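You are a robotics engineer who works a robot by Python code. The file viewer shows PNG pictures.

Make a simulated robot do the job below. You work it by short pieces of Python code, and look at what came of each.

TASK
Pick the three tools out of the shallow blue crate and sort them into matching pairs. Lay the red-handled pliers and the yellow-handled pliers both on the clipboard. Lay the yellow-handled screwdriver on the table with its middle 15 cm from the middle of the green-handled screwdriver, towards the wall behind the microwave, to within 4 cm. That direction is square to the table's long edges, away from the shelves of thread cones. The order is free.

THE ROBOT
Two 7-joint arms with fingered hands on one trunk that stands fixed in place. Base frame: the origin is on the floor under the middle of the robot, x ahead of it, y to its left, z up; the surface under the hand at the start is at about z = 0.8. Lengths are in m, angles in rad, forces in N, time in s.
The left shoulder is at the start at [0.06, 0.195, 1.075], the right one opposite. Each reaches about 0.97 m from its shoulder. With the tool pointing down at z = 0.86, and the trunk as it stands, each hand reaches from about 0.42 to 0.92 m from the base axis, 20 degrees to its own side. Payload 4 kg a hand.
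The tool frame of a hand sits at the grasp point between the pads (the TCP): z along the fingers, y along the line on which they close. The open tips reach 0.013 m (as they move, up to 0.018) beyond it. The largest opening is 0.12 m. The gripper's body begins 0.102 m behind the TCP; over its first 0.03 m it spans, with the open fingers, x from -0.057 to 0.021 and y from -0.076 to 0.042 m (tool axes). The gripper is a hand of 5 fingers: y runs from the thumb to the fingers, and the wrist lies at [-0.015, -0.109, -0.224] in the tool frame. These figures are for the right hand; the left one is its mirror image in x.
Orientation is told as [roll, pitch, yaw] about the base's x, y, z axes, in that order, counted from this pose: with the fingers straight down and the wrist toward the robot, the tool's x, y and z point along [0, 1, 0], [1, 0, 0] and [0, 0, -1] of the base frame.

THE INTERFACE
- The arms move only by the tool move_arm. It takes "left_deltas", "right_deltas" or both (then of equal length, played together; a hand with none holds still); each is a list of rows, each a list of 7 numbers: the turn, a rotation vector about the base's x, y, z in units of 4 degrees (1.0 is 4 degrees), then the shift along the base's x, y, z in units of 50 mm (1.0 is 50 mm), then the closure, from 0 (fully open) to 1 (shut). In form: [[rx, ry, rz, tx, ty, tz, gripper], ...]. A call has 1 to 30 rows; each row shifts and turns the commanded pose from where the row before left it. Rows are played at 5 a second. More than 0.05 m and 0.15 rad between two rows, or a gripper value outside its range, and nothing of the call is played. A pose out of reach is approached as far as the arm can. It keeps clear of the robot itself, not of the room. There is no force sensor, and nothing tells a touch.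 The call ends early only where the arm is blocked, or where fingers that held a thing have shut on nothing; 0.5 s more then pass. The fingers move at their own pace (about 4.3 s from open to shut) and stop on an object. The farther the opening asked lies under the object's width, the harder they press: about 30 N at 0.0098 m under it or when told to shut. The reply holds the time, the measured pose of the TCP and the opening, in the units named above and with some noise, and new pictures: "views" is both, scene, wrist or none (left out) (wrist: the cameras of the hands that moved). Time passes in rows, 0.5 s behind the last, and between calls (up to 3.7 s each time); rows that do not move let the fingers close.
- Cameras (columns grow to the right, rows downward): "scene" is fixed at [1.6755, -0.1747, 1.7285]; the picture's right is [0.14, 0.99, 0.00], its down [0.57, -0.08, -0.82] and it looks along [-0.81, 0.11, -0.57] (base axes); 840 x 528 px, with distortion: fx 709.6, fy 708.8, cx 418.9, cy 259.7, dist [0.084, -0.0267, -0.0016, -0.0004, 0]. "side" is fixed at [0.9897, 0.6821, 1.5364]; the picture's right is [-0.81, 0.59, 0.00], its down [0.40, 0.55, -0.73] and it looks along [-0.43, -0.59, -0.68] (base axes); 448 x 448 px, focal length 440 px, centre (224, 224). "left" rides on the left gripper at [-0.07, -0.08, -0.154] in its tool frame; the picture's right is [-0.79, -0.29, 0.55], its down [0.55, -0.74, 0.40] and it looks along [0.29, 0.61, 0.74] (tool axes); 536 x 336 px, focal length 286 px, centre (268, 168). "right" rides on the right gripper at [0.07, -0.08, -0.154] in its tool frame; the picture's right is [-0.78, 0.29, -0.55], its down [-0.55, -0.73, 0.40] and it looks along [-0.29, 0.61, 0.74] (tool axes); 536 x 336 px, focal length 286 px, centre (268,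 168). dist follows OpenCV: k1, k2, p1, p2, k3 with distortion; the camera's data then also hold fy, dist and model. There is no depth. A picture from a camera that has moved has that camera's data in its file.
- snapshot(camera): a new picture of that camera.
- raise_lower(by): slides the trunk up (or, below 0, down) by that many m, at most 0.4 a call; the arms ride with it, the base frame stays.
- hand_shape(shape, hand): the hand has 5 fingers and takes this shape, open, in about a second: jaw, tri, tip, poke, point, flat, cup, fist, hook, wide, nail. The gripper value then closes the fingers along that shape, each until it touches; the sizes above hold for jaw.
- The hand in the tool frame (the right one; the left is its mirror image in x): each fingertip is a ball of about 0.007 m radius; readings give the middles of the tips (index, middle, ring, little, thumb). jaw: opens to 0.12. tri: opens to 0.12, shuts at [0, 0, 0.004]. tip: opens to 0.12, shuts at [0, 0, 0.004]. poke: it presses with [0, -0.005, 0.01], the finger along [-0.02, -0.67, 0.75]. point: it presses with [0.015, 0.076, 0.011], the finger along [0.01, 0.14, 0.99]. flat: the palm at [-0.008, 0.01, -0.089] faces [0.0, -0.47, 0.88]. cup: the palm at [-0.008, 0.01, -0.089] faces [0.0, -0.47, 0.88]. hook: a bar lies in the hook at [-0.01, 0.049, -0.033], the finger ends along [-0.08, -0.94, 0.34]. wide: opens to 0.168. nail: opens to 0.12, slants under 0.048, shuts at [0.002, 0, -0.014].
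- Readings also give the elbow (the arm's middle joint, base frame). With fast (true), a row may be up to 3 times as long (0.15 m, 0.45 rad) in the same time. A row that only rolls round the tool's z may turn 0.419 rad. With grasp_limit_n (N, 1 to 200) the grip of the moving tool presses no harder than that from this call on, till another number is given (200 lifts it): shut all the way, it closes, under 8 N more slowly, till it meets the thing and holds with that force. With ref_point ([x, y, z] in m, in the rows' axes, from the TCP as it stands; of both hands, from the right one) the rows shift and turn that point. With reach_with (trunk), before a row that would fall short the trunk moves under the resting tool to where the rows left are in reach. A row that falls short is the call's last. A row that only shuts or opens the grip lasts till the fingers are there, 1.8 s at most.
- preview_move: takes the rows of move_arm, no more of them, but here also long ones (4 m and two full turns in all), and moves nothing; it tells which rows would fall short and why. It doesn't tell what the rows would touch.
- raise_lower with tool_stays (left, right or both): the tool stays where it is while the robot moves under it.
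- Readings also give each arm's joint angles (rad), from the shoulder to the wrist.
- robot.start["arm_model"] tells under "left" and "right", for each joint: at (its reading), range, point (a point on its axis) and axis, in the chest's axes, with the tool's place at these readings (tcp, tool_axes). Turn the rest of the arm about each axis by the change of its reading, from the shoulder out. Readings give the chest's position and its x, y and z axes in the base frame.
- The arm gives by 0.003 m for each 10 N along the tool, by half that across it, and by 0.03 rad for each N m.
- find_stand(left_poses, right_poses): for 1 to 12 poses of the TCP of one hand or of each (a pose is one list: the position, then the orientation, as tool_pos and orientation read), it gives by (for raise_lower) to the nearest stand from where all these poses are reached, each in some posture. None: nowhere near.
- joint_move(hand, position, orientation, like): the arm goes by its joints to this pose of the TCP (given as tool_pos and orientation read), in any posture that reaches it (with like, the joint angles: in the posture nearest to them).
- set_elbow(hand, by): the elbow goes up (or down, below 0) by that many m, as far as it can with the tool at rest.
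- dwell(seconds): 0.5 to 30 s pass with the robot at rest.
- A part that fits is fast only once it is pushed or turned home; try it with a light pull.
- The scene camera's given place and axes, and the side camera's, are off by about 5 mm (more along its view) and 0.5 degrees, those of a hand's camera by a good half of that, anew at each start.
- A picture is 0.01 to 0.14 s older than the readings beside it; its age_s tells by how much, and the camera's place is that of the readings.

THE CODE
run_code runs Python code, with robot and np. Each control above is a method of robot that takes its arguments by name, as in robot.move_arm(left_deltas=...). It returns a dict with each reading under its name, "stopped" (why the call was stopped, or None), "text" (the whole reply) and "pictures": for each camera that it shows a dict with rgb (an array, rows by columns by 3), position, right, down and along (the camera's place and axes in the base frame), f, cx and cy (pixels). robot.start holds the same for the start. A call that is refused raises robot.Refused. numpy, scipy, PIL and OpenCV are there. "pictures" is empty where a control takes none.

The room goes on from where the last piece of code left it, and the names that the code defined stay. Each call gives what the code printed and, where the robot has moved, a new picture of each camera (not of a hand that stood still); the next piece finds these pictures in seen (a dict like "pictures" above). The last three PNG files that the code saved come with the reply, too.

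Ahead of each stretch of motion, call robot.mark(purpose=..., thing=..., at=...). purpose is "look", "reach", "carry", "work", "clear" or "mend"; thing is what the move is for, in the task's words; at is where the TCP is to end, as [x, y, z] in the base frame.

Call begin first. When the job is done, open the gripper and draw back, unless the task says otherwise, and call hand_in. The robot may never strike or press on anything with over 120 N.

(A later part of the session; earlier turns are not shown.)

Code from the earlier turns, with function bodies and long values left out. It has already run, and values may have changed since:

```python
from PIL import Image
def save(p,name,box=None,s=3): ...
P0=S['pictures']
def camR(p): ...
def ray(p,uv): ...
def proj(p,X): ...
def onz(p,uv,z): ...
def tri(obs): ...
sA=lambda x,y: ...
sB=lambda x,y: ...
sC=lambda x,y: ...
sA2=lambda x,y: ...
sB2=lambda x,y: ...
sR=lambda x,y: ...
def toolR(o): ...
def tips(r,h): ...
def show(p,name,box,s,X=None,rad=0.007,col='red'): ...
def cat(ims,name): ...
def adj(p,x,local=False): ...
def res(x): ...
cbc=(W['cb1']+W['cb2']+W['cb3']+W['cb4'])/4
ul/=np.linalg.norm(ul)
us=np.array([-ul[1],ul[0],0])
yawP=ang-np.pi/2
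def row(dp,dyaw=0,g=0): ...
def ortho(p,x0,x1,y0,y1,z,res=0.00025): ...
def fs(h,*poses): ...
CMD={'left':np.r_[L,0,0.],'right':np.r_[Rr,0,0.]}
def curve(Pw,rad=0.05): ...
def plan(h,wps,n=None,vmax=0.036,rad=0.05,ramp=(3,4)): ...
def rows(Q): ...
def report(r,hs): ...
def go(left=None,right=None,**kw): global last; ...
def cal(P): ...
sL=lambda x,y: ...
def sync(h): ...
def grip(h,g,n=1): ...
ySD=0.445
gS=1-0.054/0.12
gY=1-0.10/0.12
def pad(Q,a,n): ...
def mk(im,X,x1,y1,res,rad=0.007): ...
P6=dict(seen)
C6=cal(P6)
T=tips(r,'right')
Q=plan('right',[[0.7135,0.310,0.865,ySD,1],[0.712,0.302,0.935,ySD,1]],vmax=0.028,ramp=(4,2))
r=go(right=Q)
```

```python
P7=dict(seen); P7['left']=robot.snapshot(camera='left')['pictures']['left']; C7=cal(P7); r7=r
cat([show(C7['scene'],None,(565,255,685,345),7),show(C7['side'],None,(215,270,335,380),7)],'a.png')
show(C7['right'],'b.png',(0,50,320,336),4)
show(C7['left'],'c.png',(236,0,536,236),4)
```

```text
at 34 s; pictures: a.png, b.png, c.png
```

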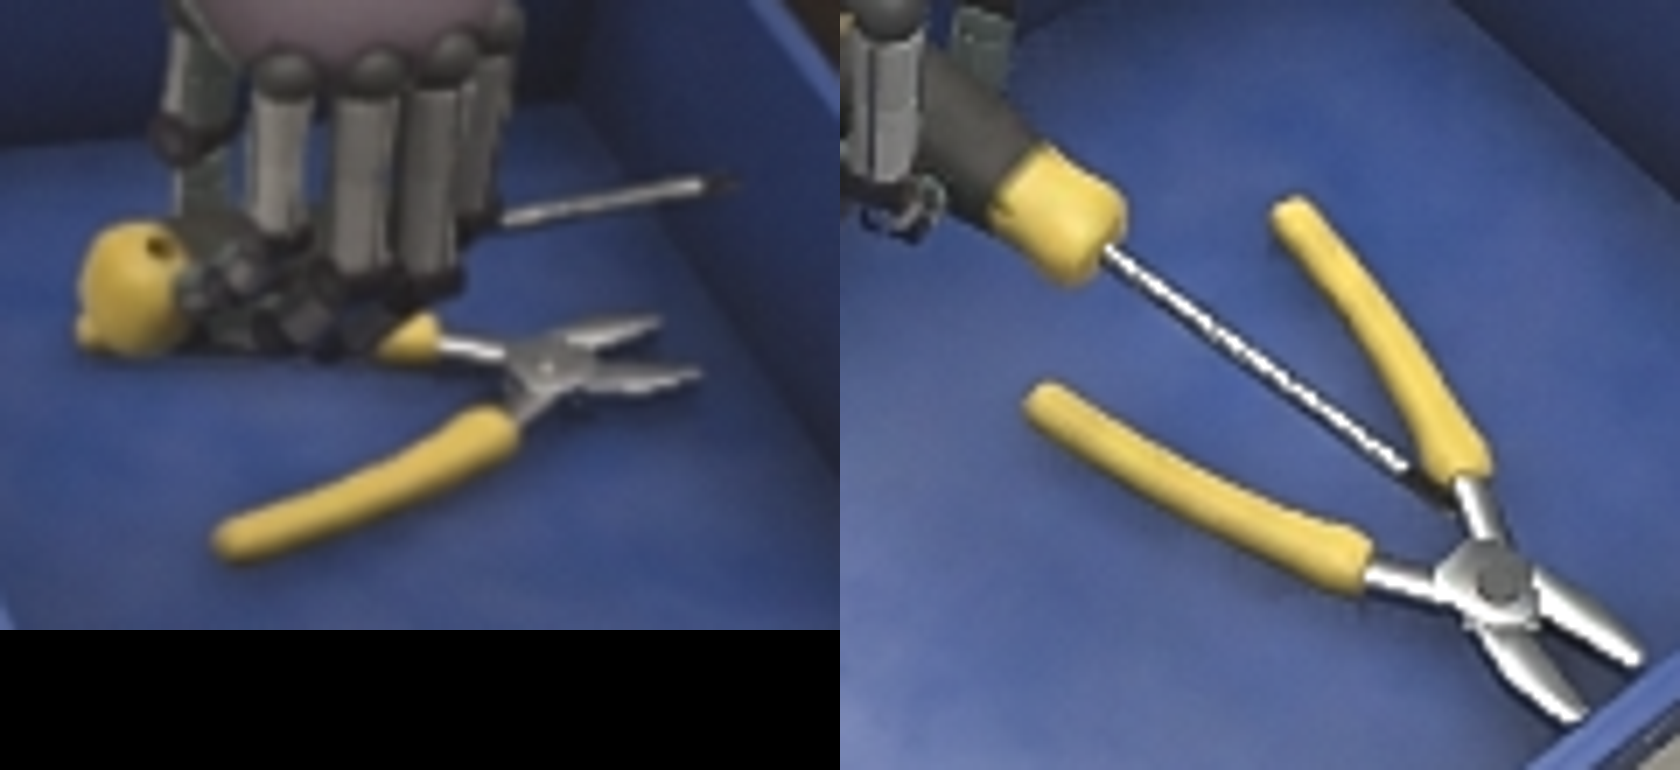

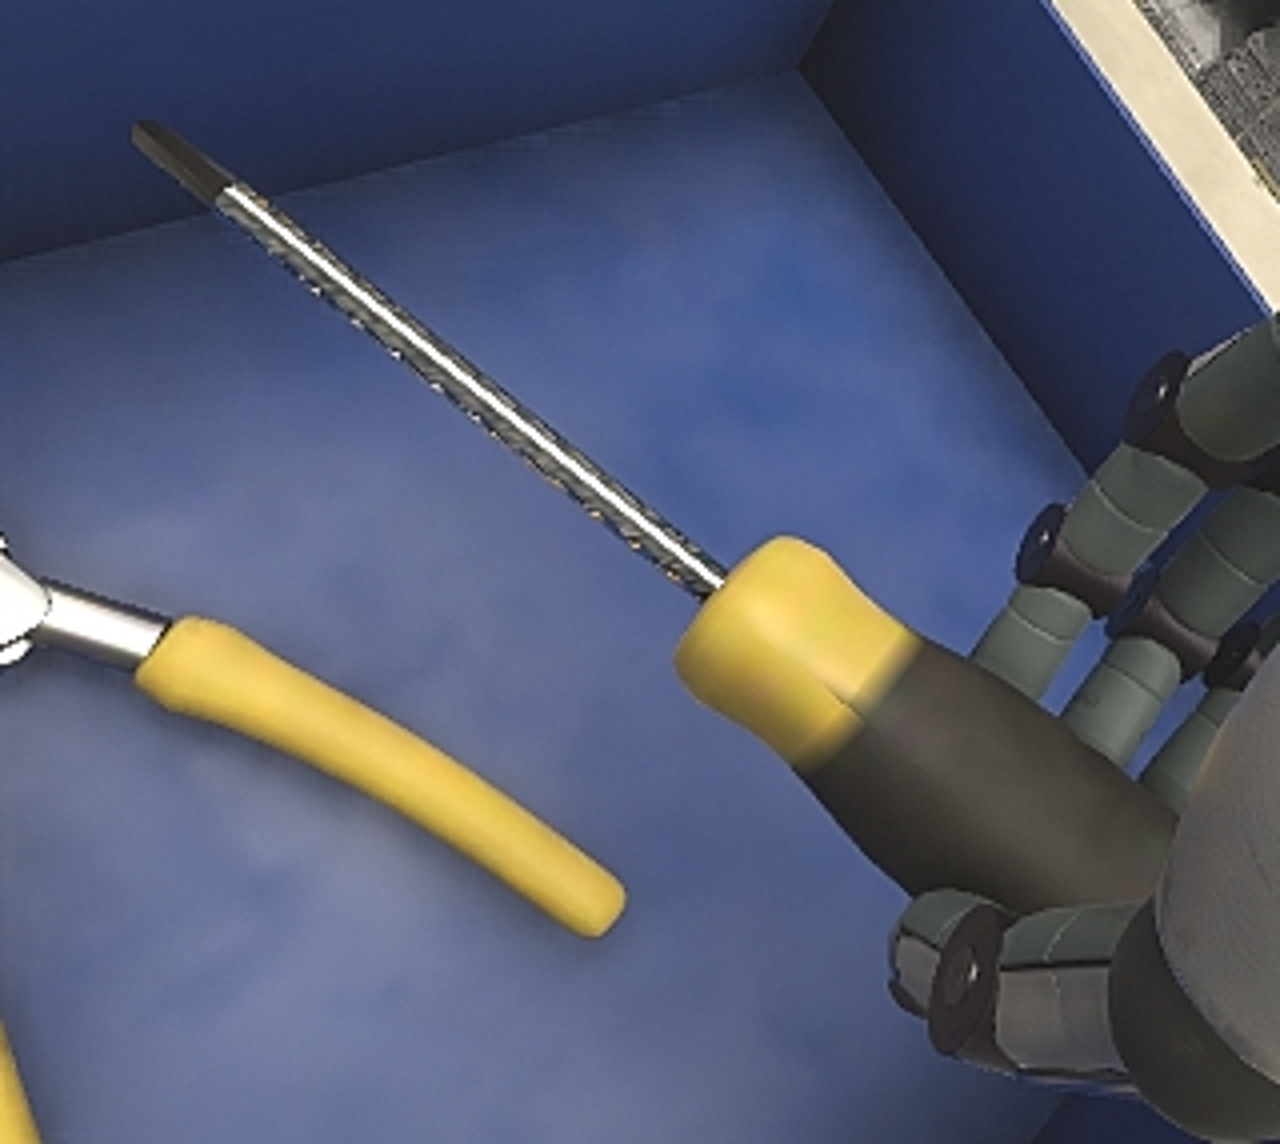

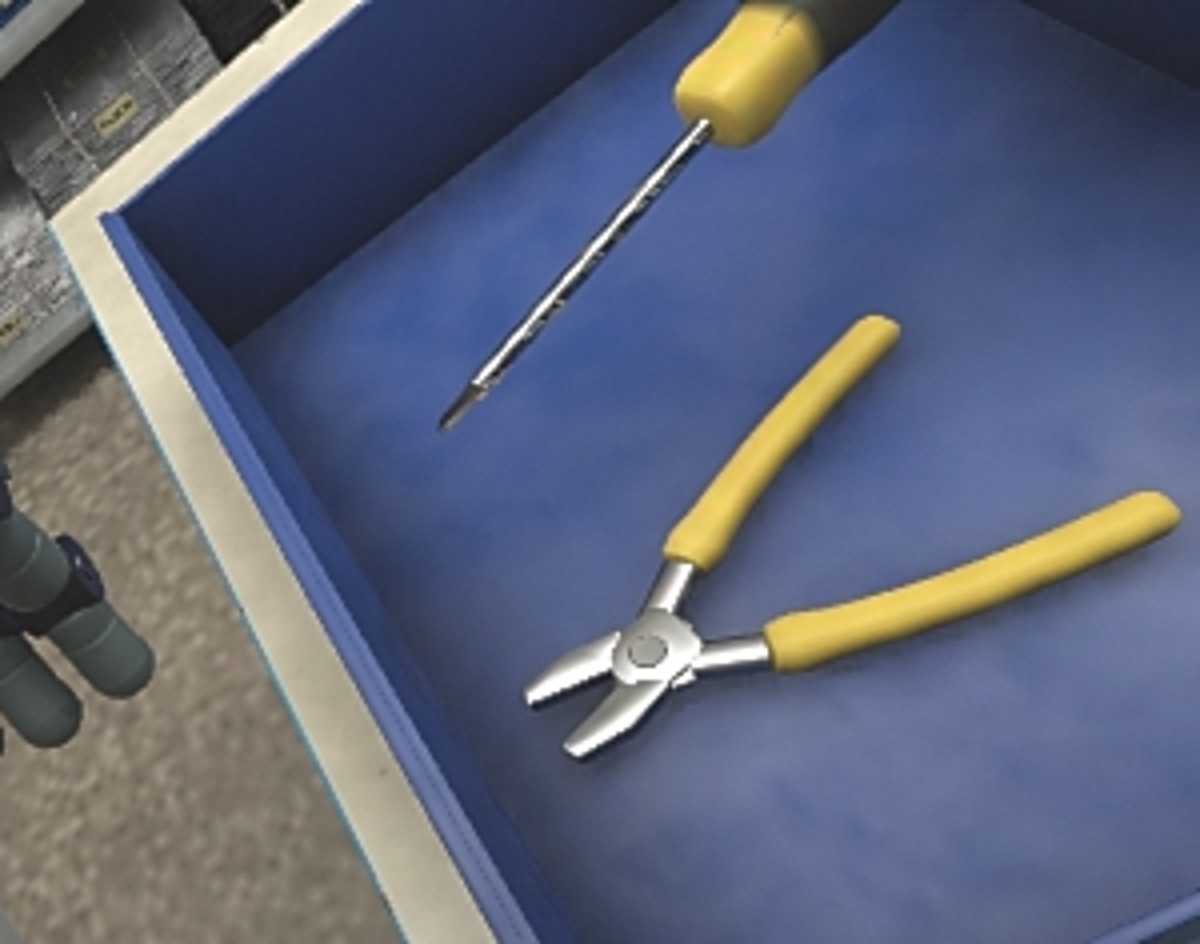

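```python
tip,e=tri([(C7['scene'],(565+742/7,255+182/7)),(C7['side'],(215+(1455-840)/7,270+505/7)),(C7['right'],(136/4,50+127/4)),(C7['left'],(236+441/4,430/4))]);print(tip,e)
neck,e=tri([(C7['side'],(215+(1105-840)/7,270+250/7)),(C7['right'],(718/4,50+595/4)),(C7['left'],(236+705/4,124/4))]);print(neck,e)
d=(tip-neck)/np.linalg.norm(tip-neck); mid=tip-0.1025*d
print(d,mid, 'end proj',(proj(C7['scene'],tip-0.205*d)-[565,255])*7)
Rt=toolR(r['right_orientation']); tcp=np.array(r['right_tool_pos'])
mid_t=Rt.T@(mid-tcp); d_t=Rt.T@d; print(mid_t,d_t)
# green screwdriver now
gt=onz(C7['scene'],sA2(547,633),0.8055); ge=onz(C7['scene'],sA2(91,662),0.8185); gm=(gt+ge)/2
gd=(gt-ge); gyaw=np.arctan2(-gd[0],gd[1]); print('green',gt,ge,gm,gyaw)
tgt=gm+[-0.15,0,0]
yPl=np.arctan2(d_t[1],d_t[0])+gyaw
pl=tgt-toolR([0,0,yPl])@mid_t; print(tgt,yPl,pl)
sync('right')
Q=plan('right',[[0.71,0.28,0.96,ySD-0.01,1],[pl[0],pl[1]+0.04,0.945,yPl+0.01,1],[pl[0],pl[1],0.88,yPl,1],[pl[0],pl[1],0.824,yPl,1]],n=30,ramp=(3,7),rad=0.07)
print(np.abs(np.diff(Q,axis=0)).max(0)); print(robot.preview_move(right_deltas=rows(Q))['text'])
```

```text
[0.6621 0.4462 0.9151] [array([-0. , -0.8]), array([1. , 0.5]), array([6.3, 2.2]), array([0.2, 0.7])]
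[0.6869 0.3481 0.9256] [array([0.6, 0.1]), array([ 2.6, -0.7]), array([0.6, 0.6])]
[-0.2439  0.9643 -0.1031] [0.6871 0.3474 0.9257] end proj [ 98.7993 291.8576]
[ 0.051  -0.002   0.0088] [0.9749 0.1989 0.0999]
green [ 0.826  -0.3337  0.8055] [ 0.8228 -0.5377  0.8185] [ 0.8244 -0.4357  0.812 ] -0.015725573464150232
[ 0.6744 -0.4357  0.812 ] 0.1855753204381588 [ 0.6857 -0.4854  0.8208]
[0.0012 0.0351 0.0248 0.0118 0.    ]
every row is in reach
right fingertips at the last pose, as now bent (base frame): [[0.694, -0.478, 0.818], [0.694, -0.496, 0.819], [0.696, -0.511, 0.824], [0.697, -0.526, 0.839], [0.654, -0.492, 0.82]]
at 34 s; pictures: scene, side
```

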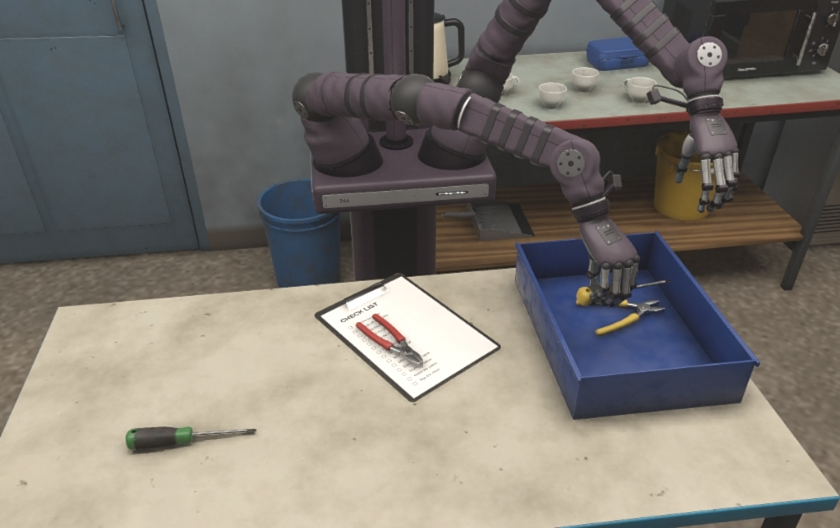

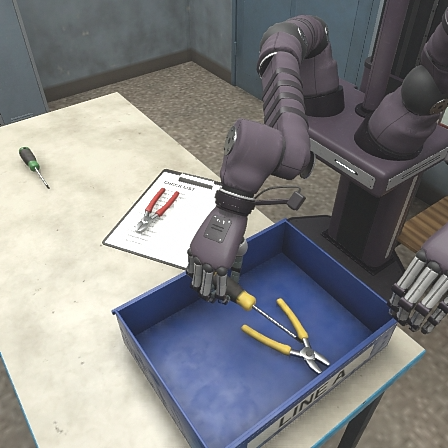

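```python
robot.mark(purpose='carry',thing='yellow-handled screwdriver',at=[float(pl[0]),float(pl[1]),0.82])
Q=plan('right',[[0.71,0.28,0.96,ySD-0.01,1],[pl[0],pl[1]+0.04,0.945,yPl+0.01,1],[pl[0],pl[1],0.88,yPl,1],[pl[0],pl[1],0.825,yPl,1]],n=30,ramp=(3,7),rad=0.07)
r=go(right=Q)
```

```text
t 41.5 stopped None
right cmd [ 0.6857 -0.4854  0.825   0.1856  1.    ] 
 pos [0.6858, -0.4862, 0.8254] [0.004, 0.002, 0.185] gap 0.0153 
 tips [[0.0069, 0.0099, 0.0061], [-0.0103, 0.0065, 0.0058], [-0.027, 0.0049, 0.0014], [-0.0414, 0.0033, -0.015], [0.0001, -0.0331, 0.0035]] 
 elbow [0.2698, -0.4423, 1.2255]
at 41 s; pictures: scene, right, side
```

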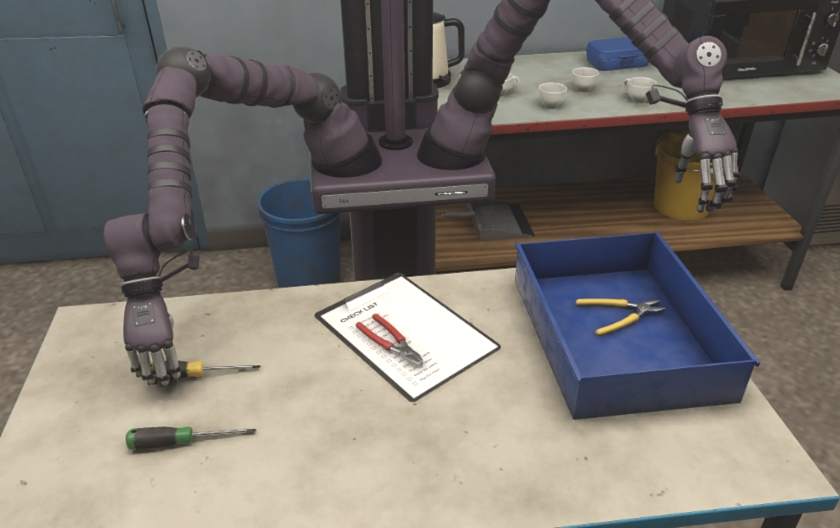

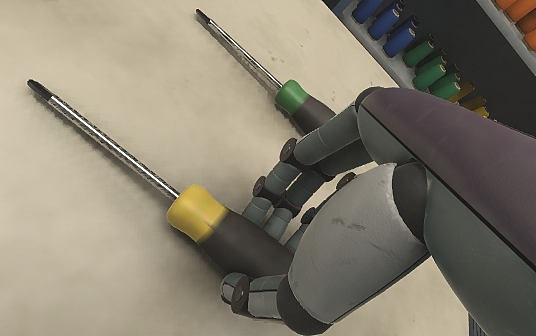

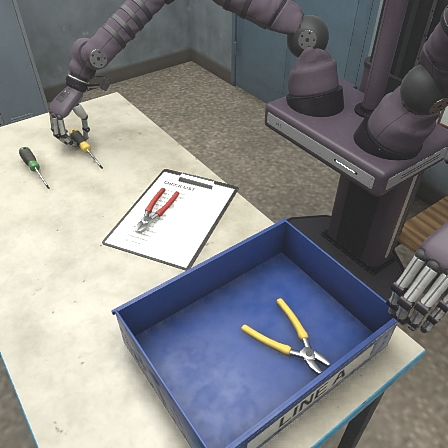

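```python
sync('right')
Q=plan('right',[[CMD['right'][0],CMD['right'][1],0.820,yPl,1]],n=2,ramp=(1,2))
r=go(right=Q)
robot.mark(purpose='clear',thing='yellow-handled screwdriver',at=[0.62,-0.46,1.03])
r=go(right=grip('right',1-0.074/0.12))
```

```text
t 42.1 stopped None
right cmd [ 0.6858 -0.4862  0.82    0.1856  1.    ] 
 pos [0.6852, -0.4858, 0.8213] [0.004, 0.004, 0.185] gap 0.0157 
 tips [[0.0049, 0.009, 0.0053], [-0.0103, 0.0065, 0.0058], [-0.027, 0.0049, 0.0014], [-0.0414, 0.0033, -0.015], [0.0001, -0.0331, 0.0035]] 
 elbow [0.2701, -0.4408, 1.2208]
t 43.5 stopped None
right cmd [ 0.6858 -0.4862  0.82    0.1856  0.3833] 
 pos [0.6852, -0.4857, 0.821] [0.004, 0.002, 0.185] gap 0.0746 
 tips [[0.0055, 0.0445, 0.0053], [-0.0106, 0.0445, 0.0054], [-0.028, 0.0434, -0.0002], [-0.0419, 0.0468, -0.0152], [0.0001, -0.0451, 0.0039]] 
 elbow [0.2701, -0.4408, 1.2208]
at 43 s; pictures: scene, right, side
```

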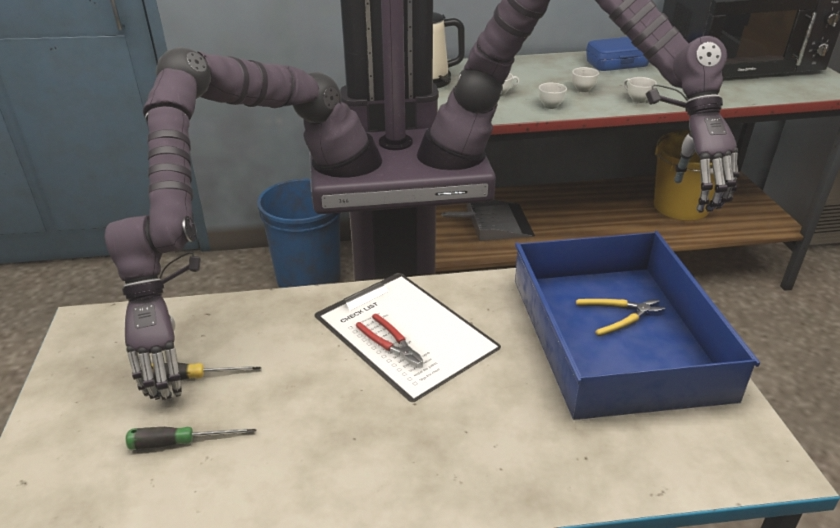

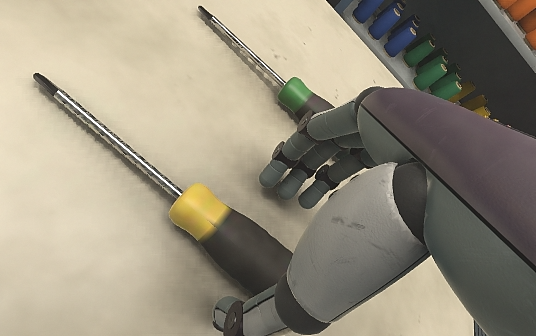

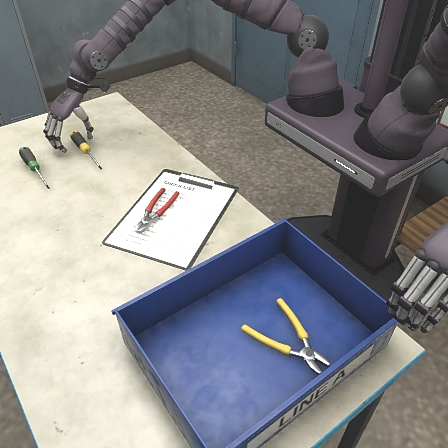

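```python
sync('left');sync('right')
yY=0.078; dY=np.array([-np.sin(yY),np.cos(yY),0]); gy=np.array([0.6188,0.4285,0])-0.045*dY
QL=plan('left',[[gy[0]-0.003,gy[1]+0.004,0.965,yY,gY],[gy[0],gy[1],0.86,yY,gY]],vmax=0.032,rad=0.05,ramp=(3,4))
c=CMD['right']
QR=plan('right',[[c[0]-0.003,c[1],0.90,yPl,0.33],[0.57,-0.42,1.05,0.1,0]],n=len(QL)-1,ramp=(4,4))
print(len(QL),gy); pv=robot.preview_move(left_deltas=rows(QL),right_deltas=rows(QR))['text']; print(pv)
if pv.startswith('every row'):
    robot.mark(purpose='reach',thing='yellow-handled pliers',at=[float(gy[0]),float(gy[1]),0.819])
    r=go(left=QL,right=QR)
```

```text
14 [0.6223 0.3836 0.    ]
every row is in reach
left fingertips at the last pose, as now bent (base frame): [[0.679, 0.384, 0.855], [0.678, 0.402, 0.855], [0.678, 0.417, 0.86], [0.679, 0.433, 0.875], [0.566, 0.382, 0.856]]
right fingertips at the last pose, as now bent (base frame): [[0.613, -0.41, 1.044], [0.615, -0.427, 1.044], [0.617, -0.444, 1.049], [0.621, -0.457, 1.064], [0.525, -0.425, 1.045]]
t 47.4 stopped None
left cmd [0.6223 0.3836 0.86   0.078  0.1667] 
 pos [0.623, 0.3862, 0.8616] [0.0, 0.002, 0.072] gap 0.0991 
 tips [[-0.0065, 0.0559, 0.0052], [0.0122, 0.0559, 0.0047], [0.0272, 0.0574, 0.0011], [0.0427, 0.06, -0.0144], [0.0008, -0.057, 0.0047]] 
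 elbow [0.2815, 0.2652, 1.3386]
right cmd [ 0.57 -0.42  1.05  0.1   0.  ] 
 pos [0.5698, -0.4194, 1.0494] [0.0, 0.002, 0.104] gap 0.12 
 tips [[0.0068, 0.0664, 0.0045], [-0.0109, 0.0661, 0.0052], [-0.0279, 0.0675, 0.0006], [-0.0435, 0.0684, -0.0181], [0.0, -0.067, 0.0006]] 
 elbow [0.1271, -0.3522, 1.3873]
at 47 s; pictures: scene, right, left, side
```

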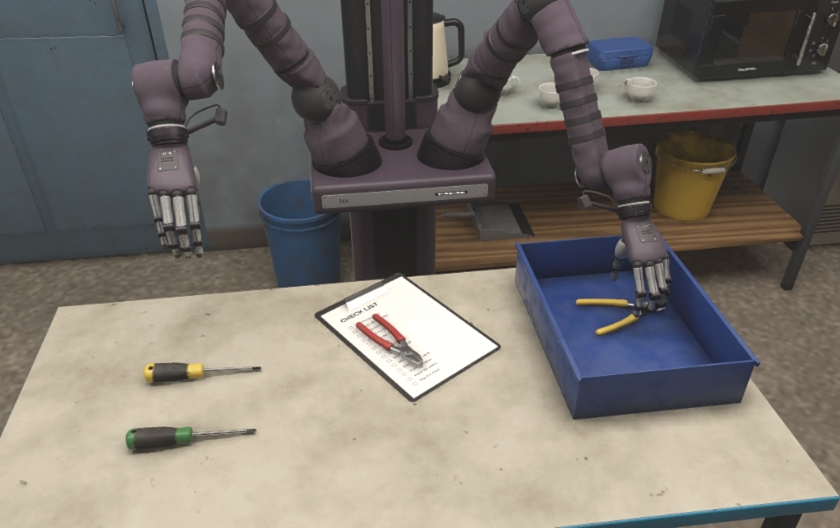

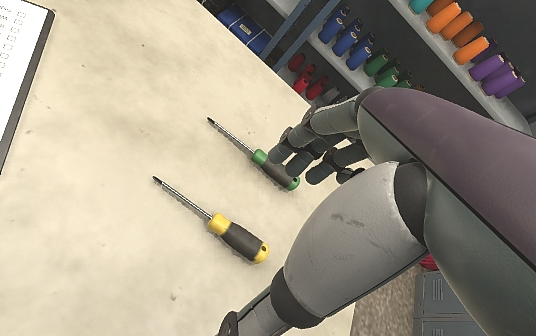

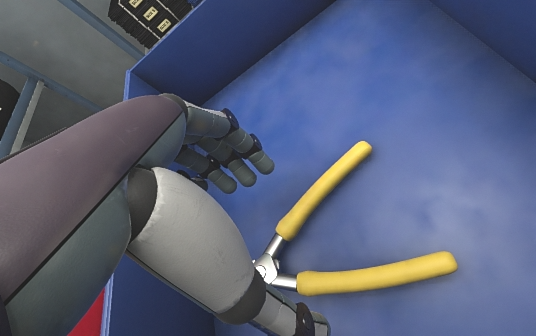

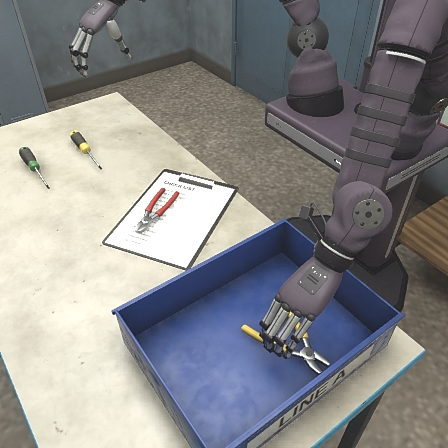

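```python
P8=dict(seen); C8=cal(P8)
T=np.array([gy[0],gy[1],0.819])+np.array(r['left_fingertips'])@toolR([0,0,yY]).T
mk(ortho(C8['left'],0.53,0.72,0.28,0.50,0.815,0.00025),T,0.72,0.50,0.00025).save('a.png')
cat([ortho(C8[c],0.62,0.87,-0.56,-0.31,0.813,0.00033) for c in('scene','right')],'b.png')
```

```text
at 47 s; pictures: a.png, b.png
```

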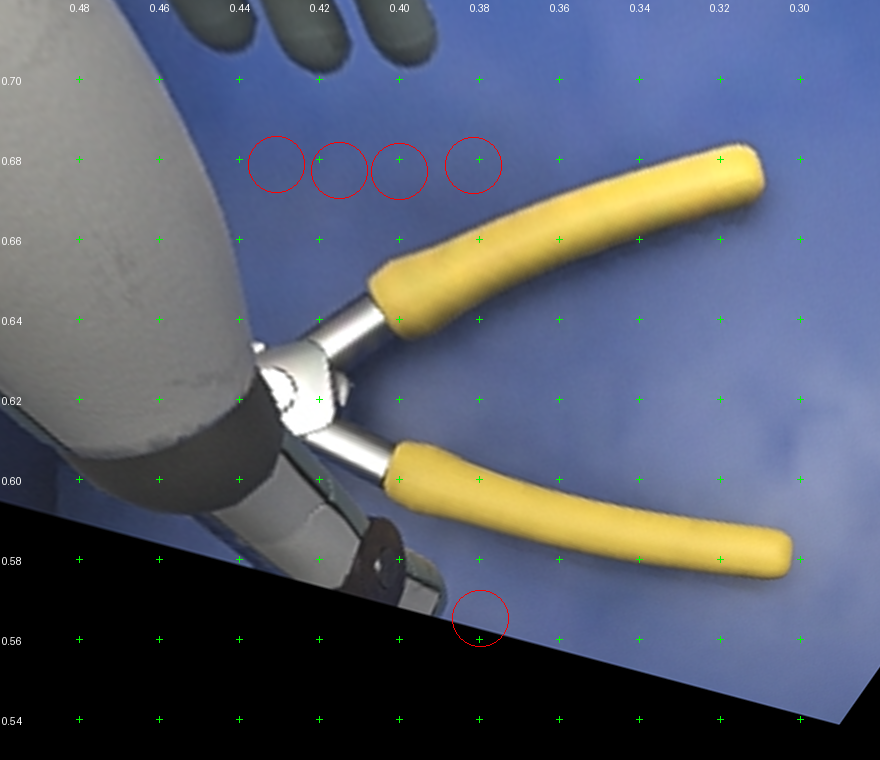

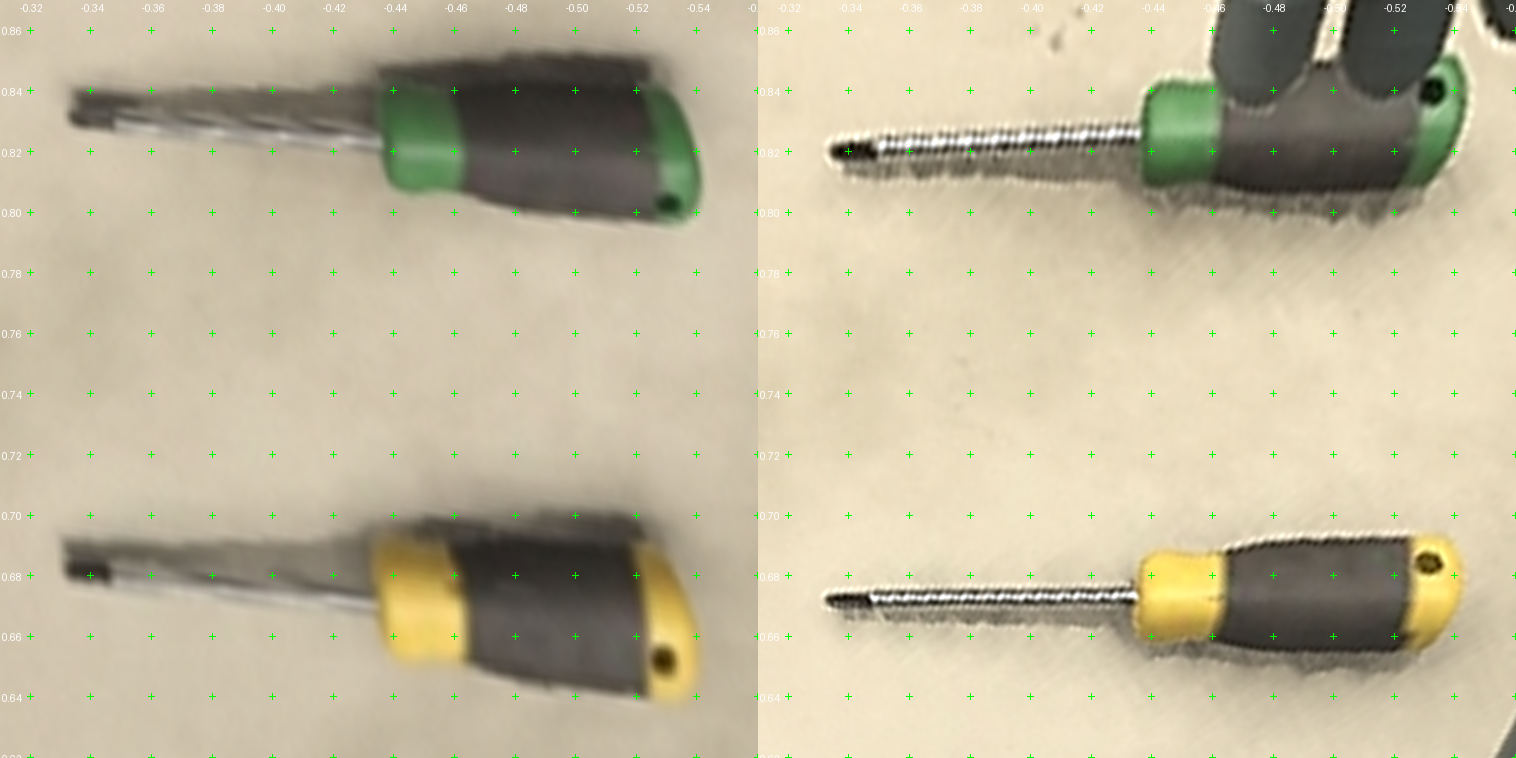

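```python
sync('left')
CMD['left'][3]=0.075
Q=plan('left',[[0.6238,0.3815,0.8188,yY,1-0.094/0.12]],n=4,ramp=(1.5,3))
r=go(left=Q)
if not r['stopped'] and abs(r['left_tool_pos'][2]-0.8188)<0.0025:
    r=go(left=grip('left',1.0,2),grasp_limit_n=25)
```

```text
t 48.8 stopped None
left cmd [0.6238 0.3815 0.8188 0.078  0.2167] 
 pos [0.6233, 0.3804, 0.8186] [-0.001, 0.002, 0.085] gap 0.093 
 tips [[-0.006, 0.0542, 0.0054], [0.0111, 0.0545, 0.0053], [0.026, 0.0554, -0.0004], [0.0428, 0.0569, -0.0147], [0.0, -0.0543, 0.0045]] 
 elbow [0.3168, 0.2391, 1.3153]
t 51.2 stopped None
left cmd [0.6238 0.3815 0.8188 0.078  1.    ] 
 pos [0.6237, 0.3804, 0.8187] [-0.001, 0.002, 0.083] gap 0.0445 
 tips [[-0.0046, 0.0321, 0.0045], [0.0108, 0.0301, 0.004], [0.0273, 0.0264, -0.0004], [0.0424, 0.0291, -0.015], [-0.0011, -0.027, 0.0045]] 
 elbow [0.3172, 0.2382, 1.3168]
at 51 s; pictures: scene, left, side
```

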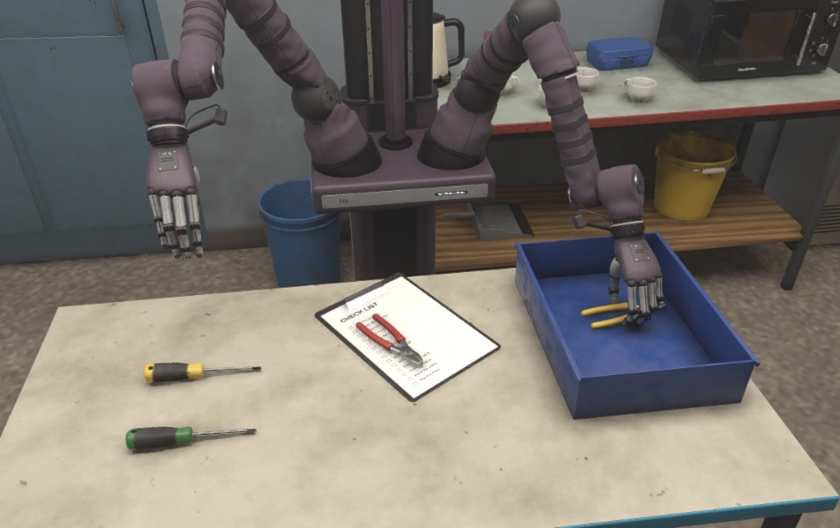

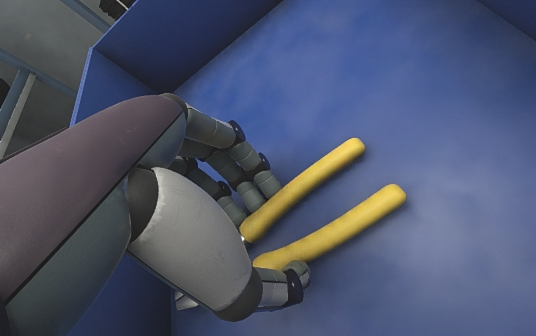

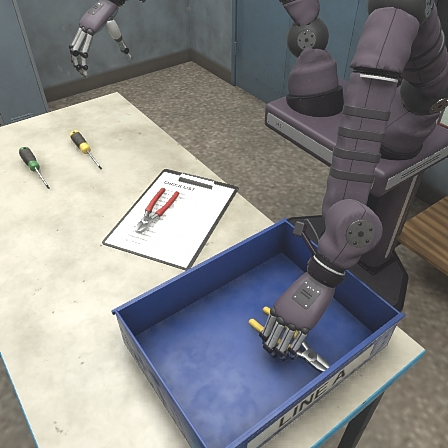

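```python
P9=dict(seen); C9=cal(P9); r9=r
sync('left')
tB=cbc+0.002*ul+0.05*us
robot.mark(purpose='carry',thing='yellow-handled pliers',at=[float(tB[0]),float(tB[1]),0.82])
Q=plan('left',[[0.6237,0.379,0.86,yY,1],[0.623,0.368,0.93,yY,1]],vmax=0.028,ramp=(4,2))
print(len(Q)); r=go(left=Q)
```

```text
9
t 53.5 stopped None
left cmd [0.623 0.368 0.93  0.078 1.   ] 
 pos [0.6239, 0.3689, 0.9293] [-0.001, 0.002, 0.085] gap 0.0409 
 tips [[-0.007, 0.031, 0.0054], [0.0107, 0.0285, 0.0049], [0.0268, 0.0252, 0.0001], [0.0423, 0.0271, -0.0148], [-0.0011, -0.0281, 0.004]] 
 elbow [0.2089, 0.3411, 1.3634]
at 53 s; pictures: scene, left, side
```

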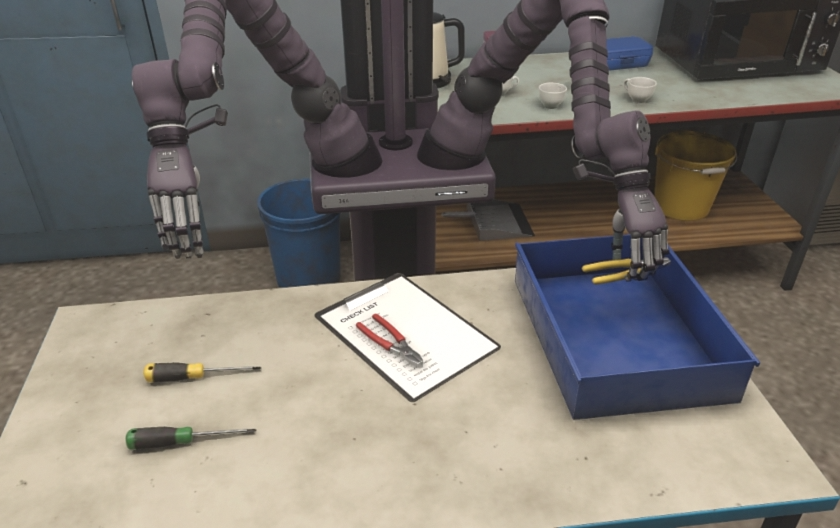

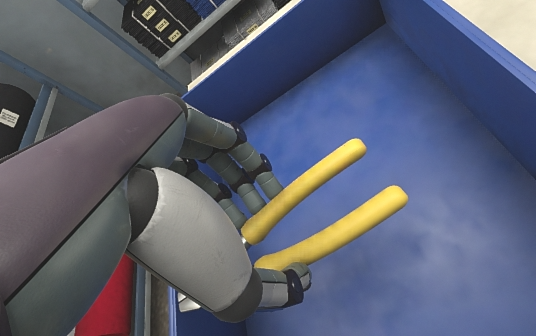

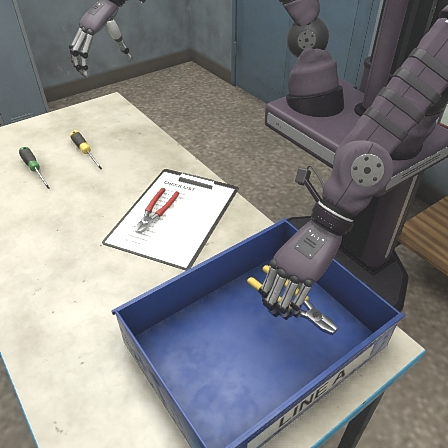

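```python
sync('left')
Q=plan('left',[[0.621,0.34,0.955,0.02,1],[tB[0]+0.004,tB[1]+0.035,0.95,yawP*0.93,1],[tB[0],tB[1],0.88,yawP,1],[tB[0],tB[1],0.8195,yawP,1]],vmax=0.036,ramp=(3,7),rad=0.07)
pv=robot.preview_move(left_deltas=rows(Q))['text']; print(len(Q),pv)
if pv.startswith('every row'): r=go(left=Q)
```

```text
22 every row is in reach
left fingertips at the last pose, as now bent (base frame): [[0.596, -0.039, 0.814], [0.609, -0.028, 0.814], [0.62, -0.016, 0.819], [0.634, -0.01, 0.834], [0.569, 0.014, 0.815]]
t 58.3 stopped None
left cmd [ 0.5851 -0.0088  0.8195 -1.0172  1.    ] 
 pos [0.5849, -0.0103, 0.8191] [-0.001, 0.003, -1.013] gap 0.0403 
 tips [[-0.007, 0.031, 0.0054], [0.0108, 0.0277, 0.0032], [0.0268, 0.0252, 0.0001], [0.0423, 0.0271, -0.0148], [-0.0001, -0.0293, 0.0038]] 
 elbow [0.3262, 0.2552, 1.2993]
at 58 s; pictures: scene, left, side
```

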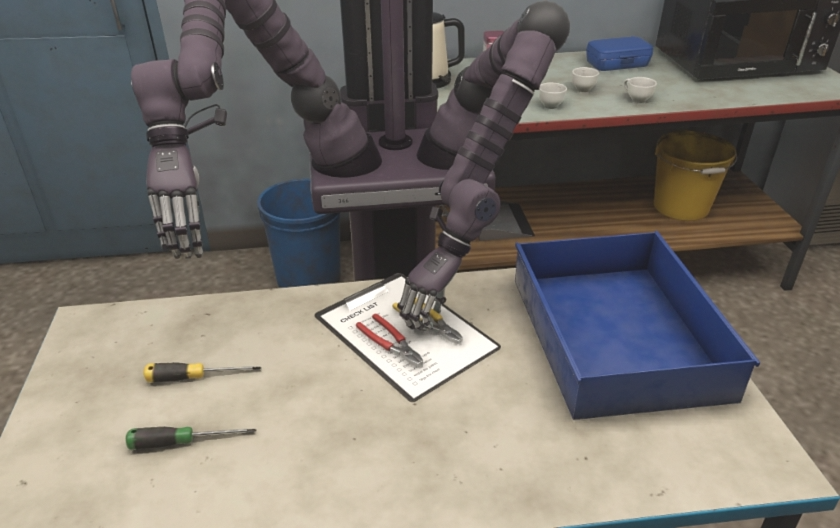

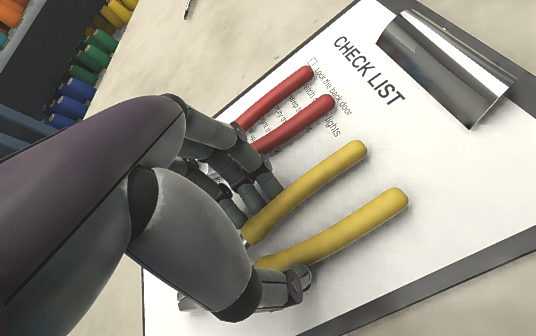

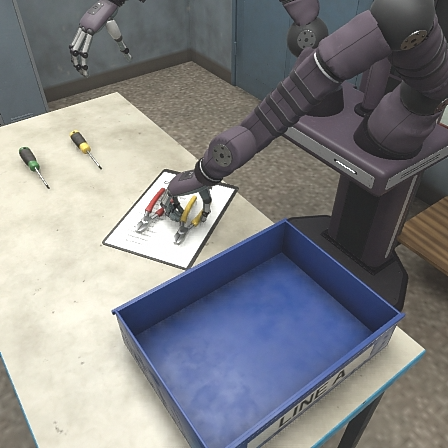

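```python
sync('left')
robot.mark(purpose='clear',thing='yellow-handled pliers',at=[0.55,0.14,1.06])
gR=1-0.066/0.12
r=go(left=grip('left',gR))
c=CMD['left']
if r['left_finger_gap']>0.06:
    Q=plan('left',[[c[0],c[1],0.86,yawP,gR],[c[0],c[1],0.93,yawP,0.25],[0.55,0.14,1.06,-0.5,0]],vmax=0.034,ramp=(4,4))
    r=go(left=Q)
```

```text
t 59.6 stopped None
left cmd [ 0.5849 -0.0103  0.8191 -1.0172  0.45  ] 
 pos [0.5851, -0.0106, 0.8193] [-0.001, 0.003, -1.013] gap 0.0672 
 tips [[-0.0061, 0.0403, 0.0048], [0.0114, 0.0401, 0.0046], [0.0262, 0.0411, 0.0], [0.0426, 0.0426, -0.0154], [-0.0001, -0.0412, 0.0042]] 
 elbow [0.3262, 0.2552, 1.2993]
t 63.0 stopped None
left cmd [ 0.55  0.14  1.06 -0.5   0.  ] 
 pos [0.5501, 0.1395, 1.0591] [-0.004, 0.0, -0.5] gap 0.1196 
 tips [[-0.0056, 0.0667, 0.0048], [0.0114, 0.0669, 0.0046], [0.0272, 0.0669, 0.0005], [0.0428, 0.069, -0.018], [-0.0002, -0.0672, 0.0022]] 
 elbow [0.132, 0.321, 1.3974]
at 63 s; pictures: scene, left, side
```

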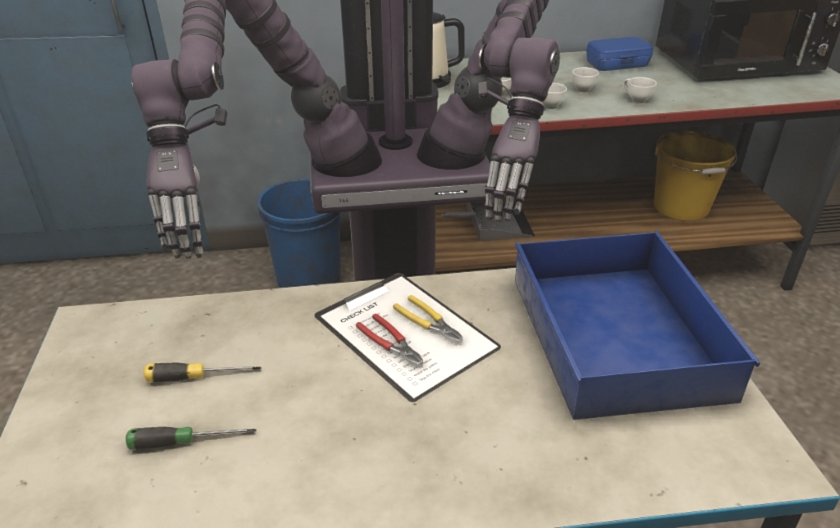

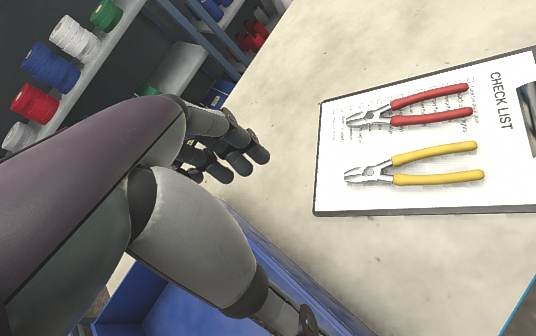

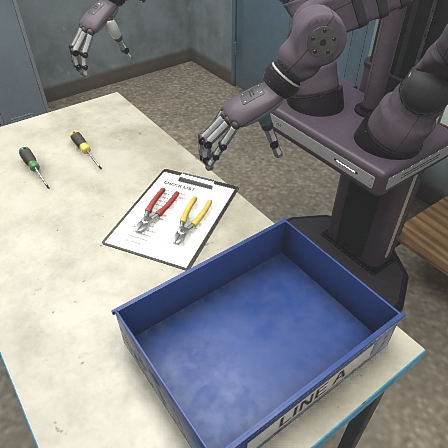

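```python
PF=dict(seen); CF=cal(PF)
ortho(CF['scene'],0.40,0.90,-0.58,0.16,0.812,0.0005).save('a.png')
Image.fromarray(((P0['scene']['rgb'].astype(float)+PF['scene']['rgb'])/2).astype(np.uint8)).resize((1680,1056),Image.BICUBIC).save('b.png')
```

```text
at 63 s; pictures: a.png, b.png
```

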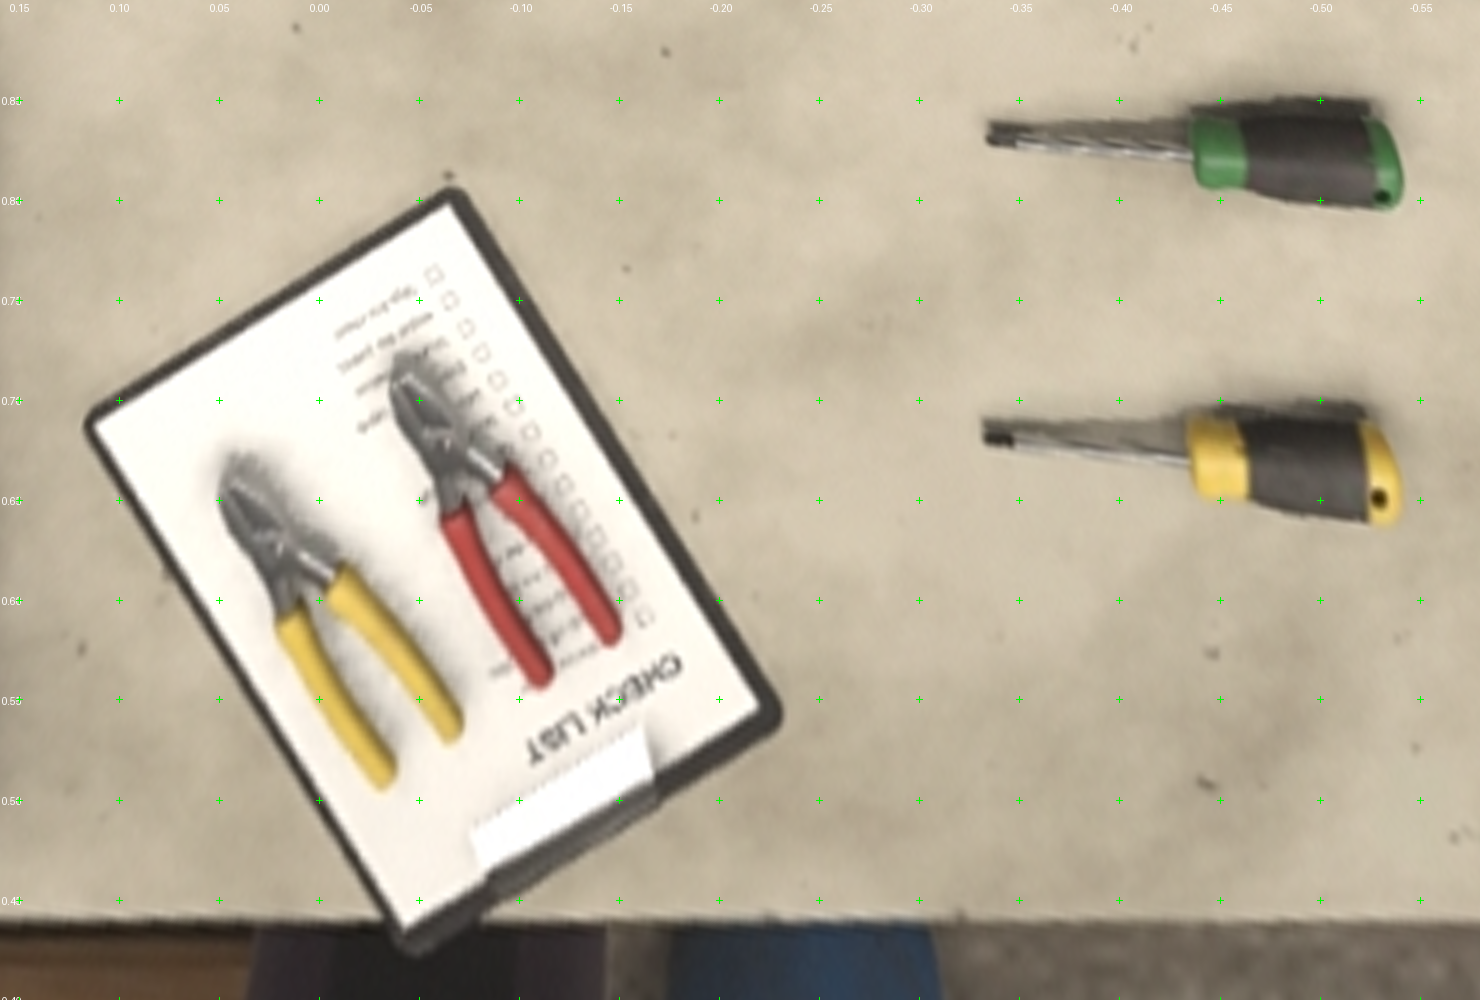

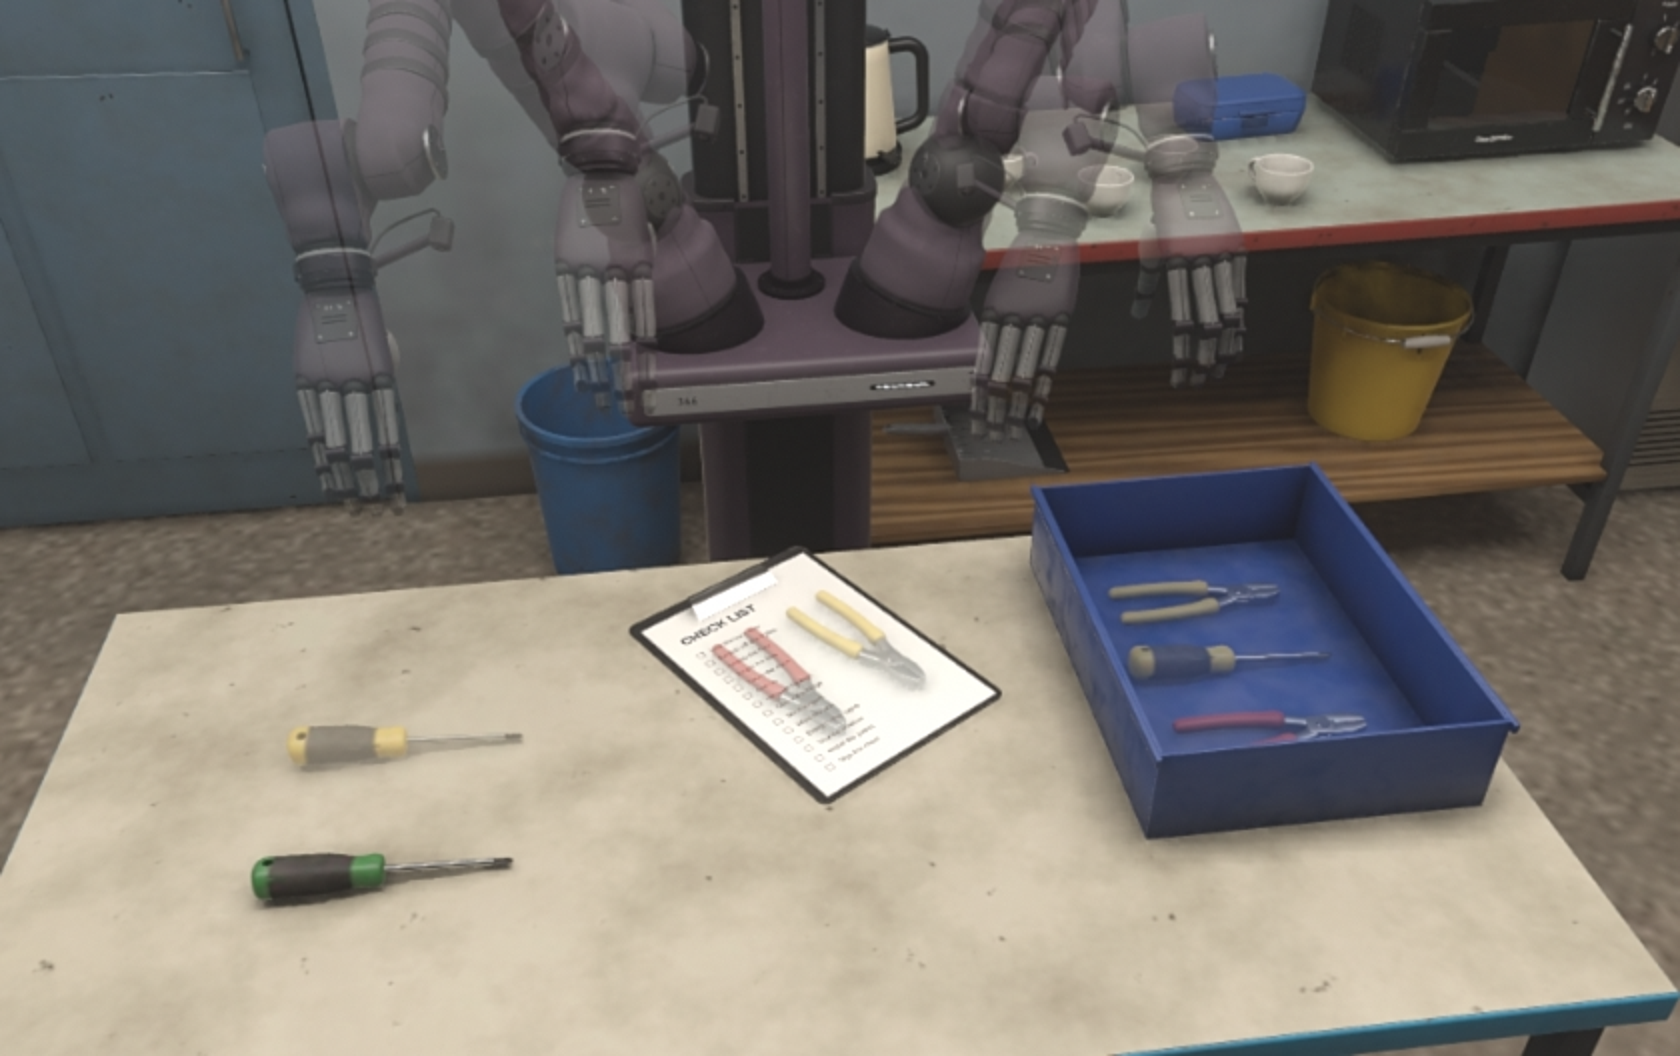

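Request:
hand_in()

```text
Handed in.
```

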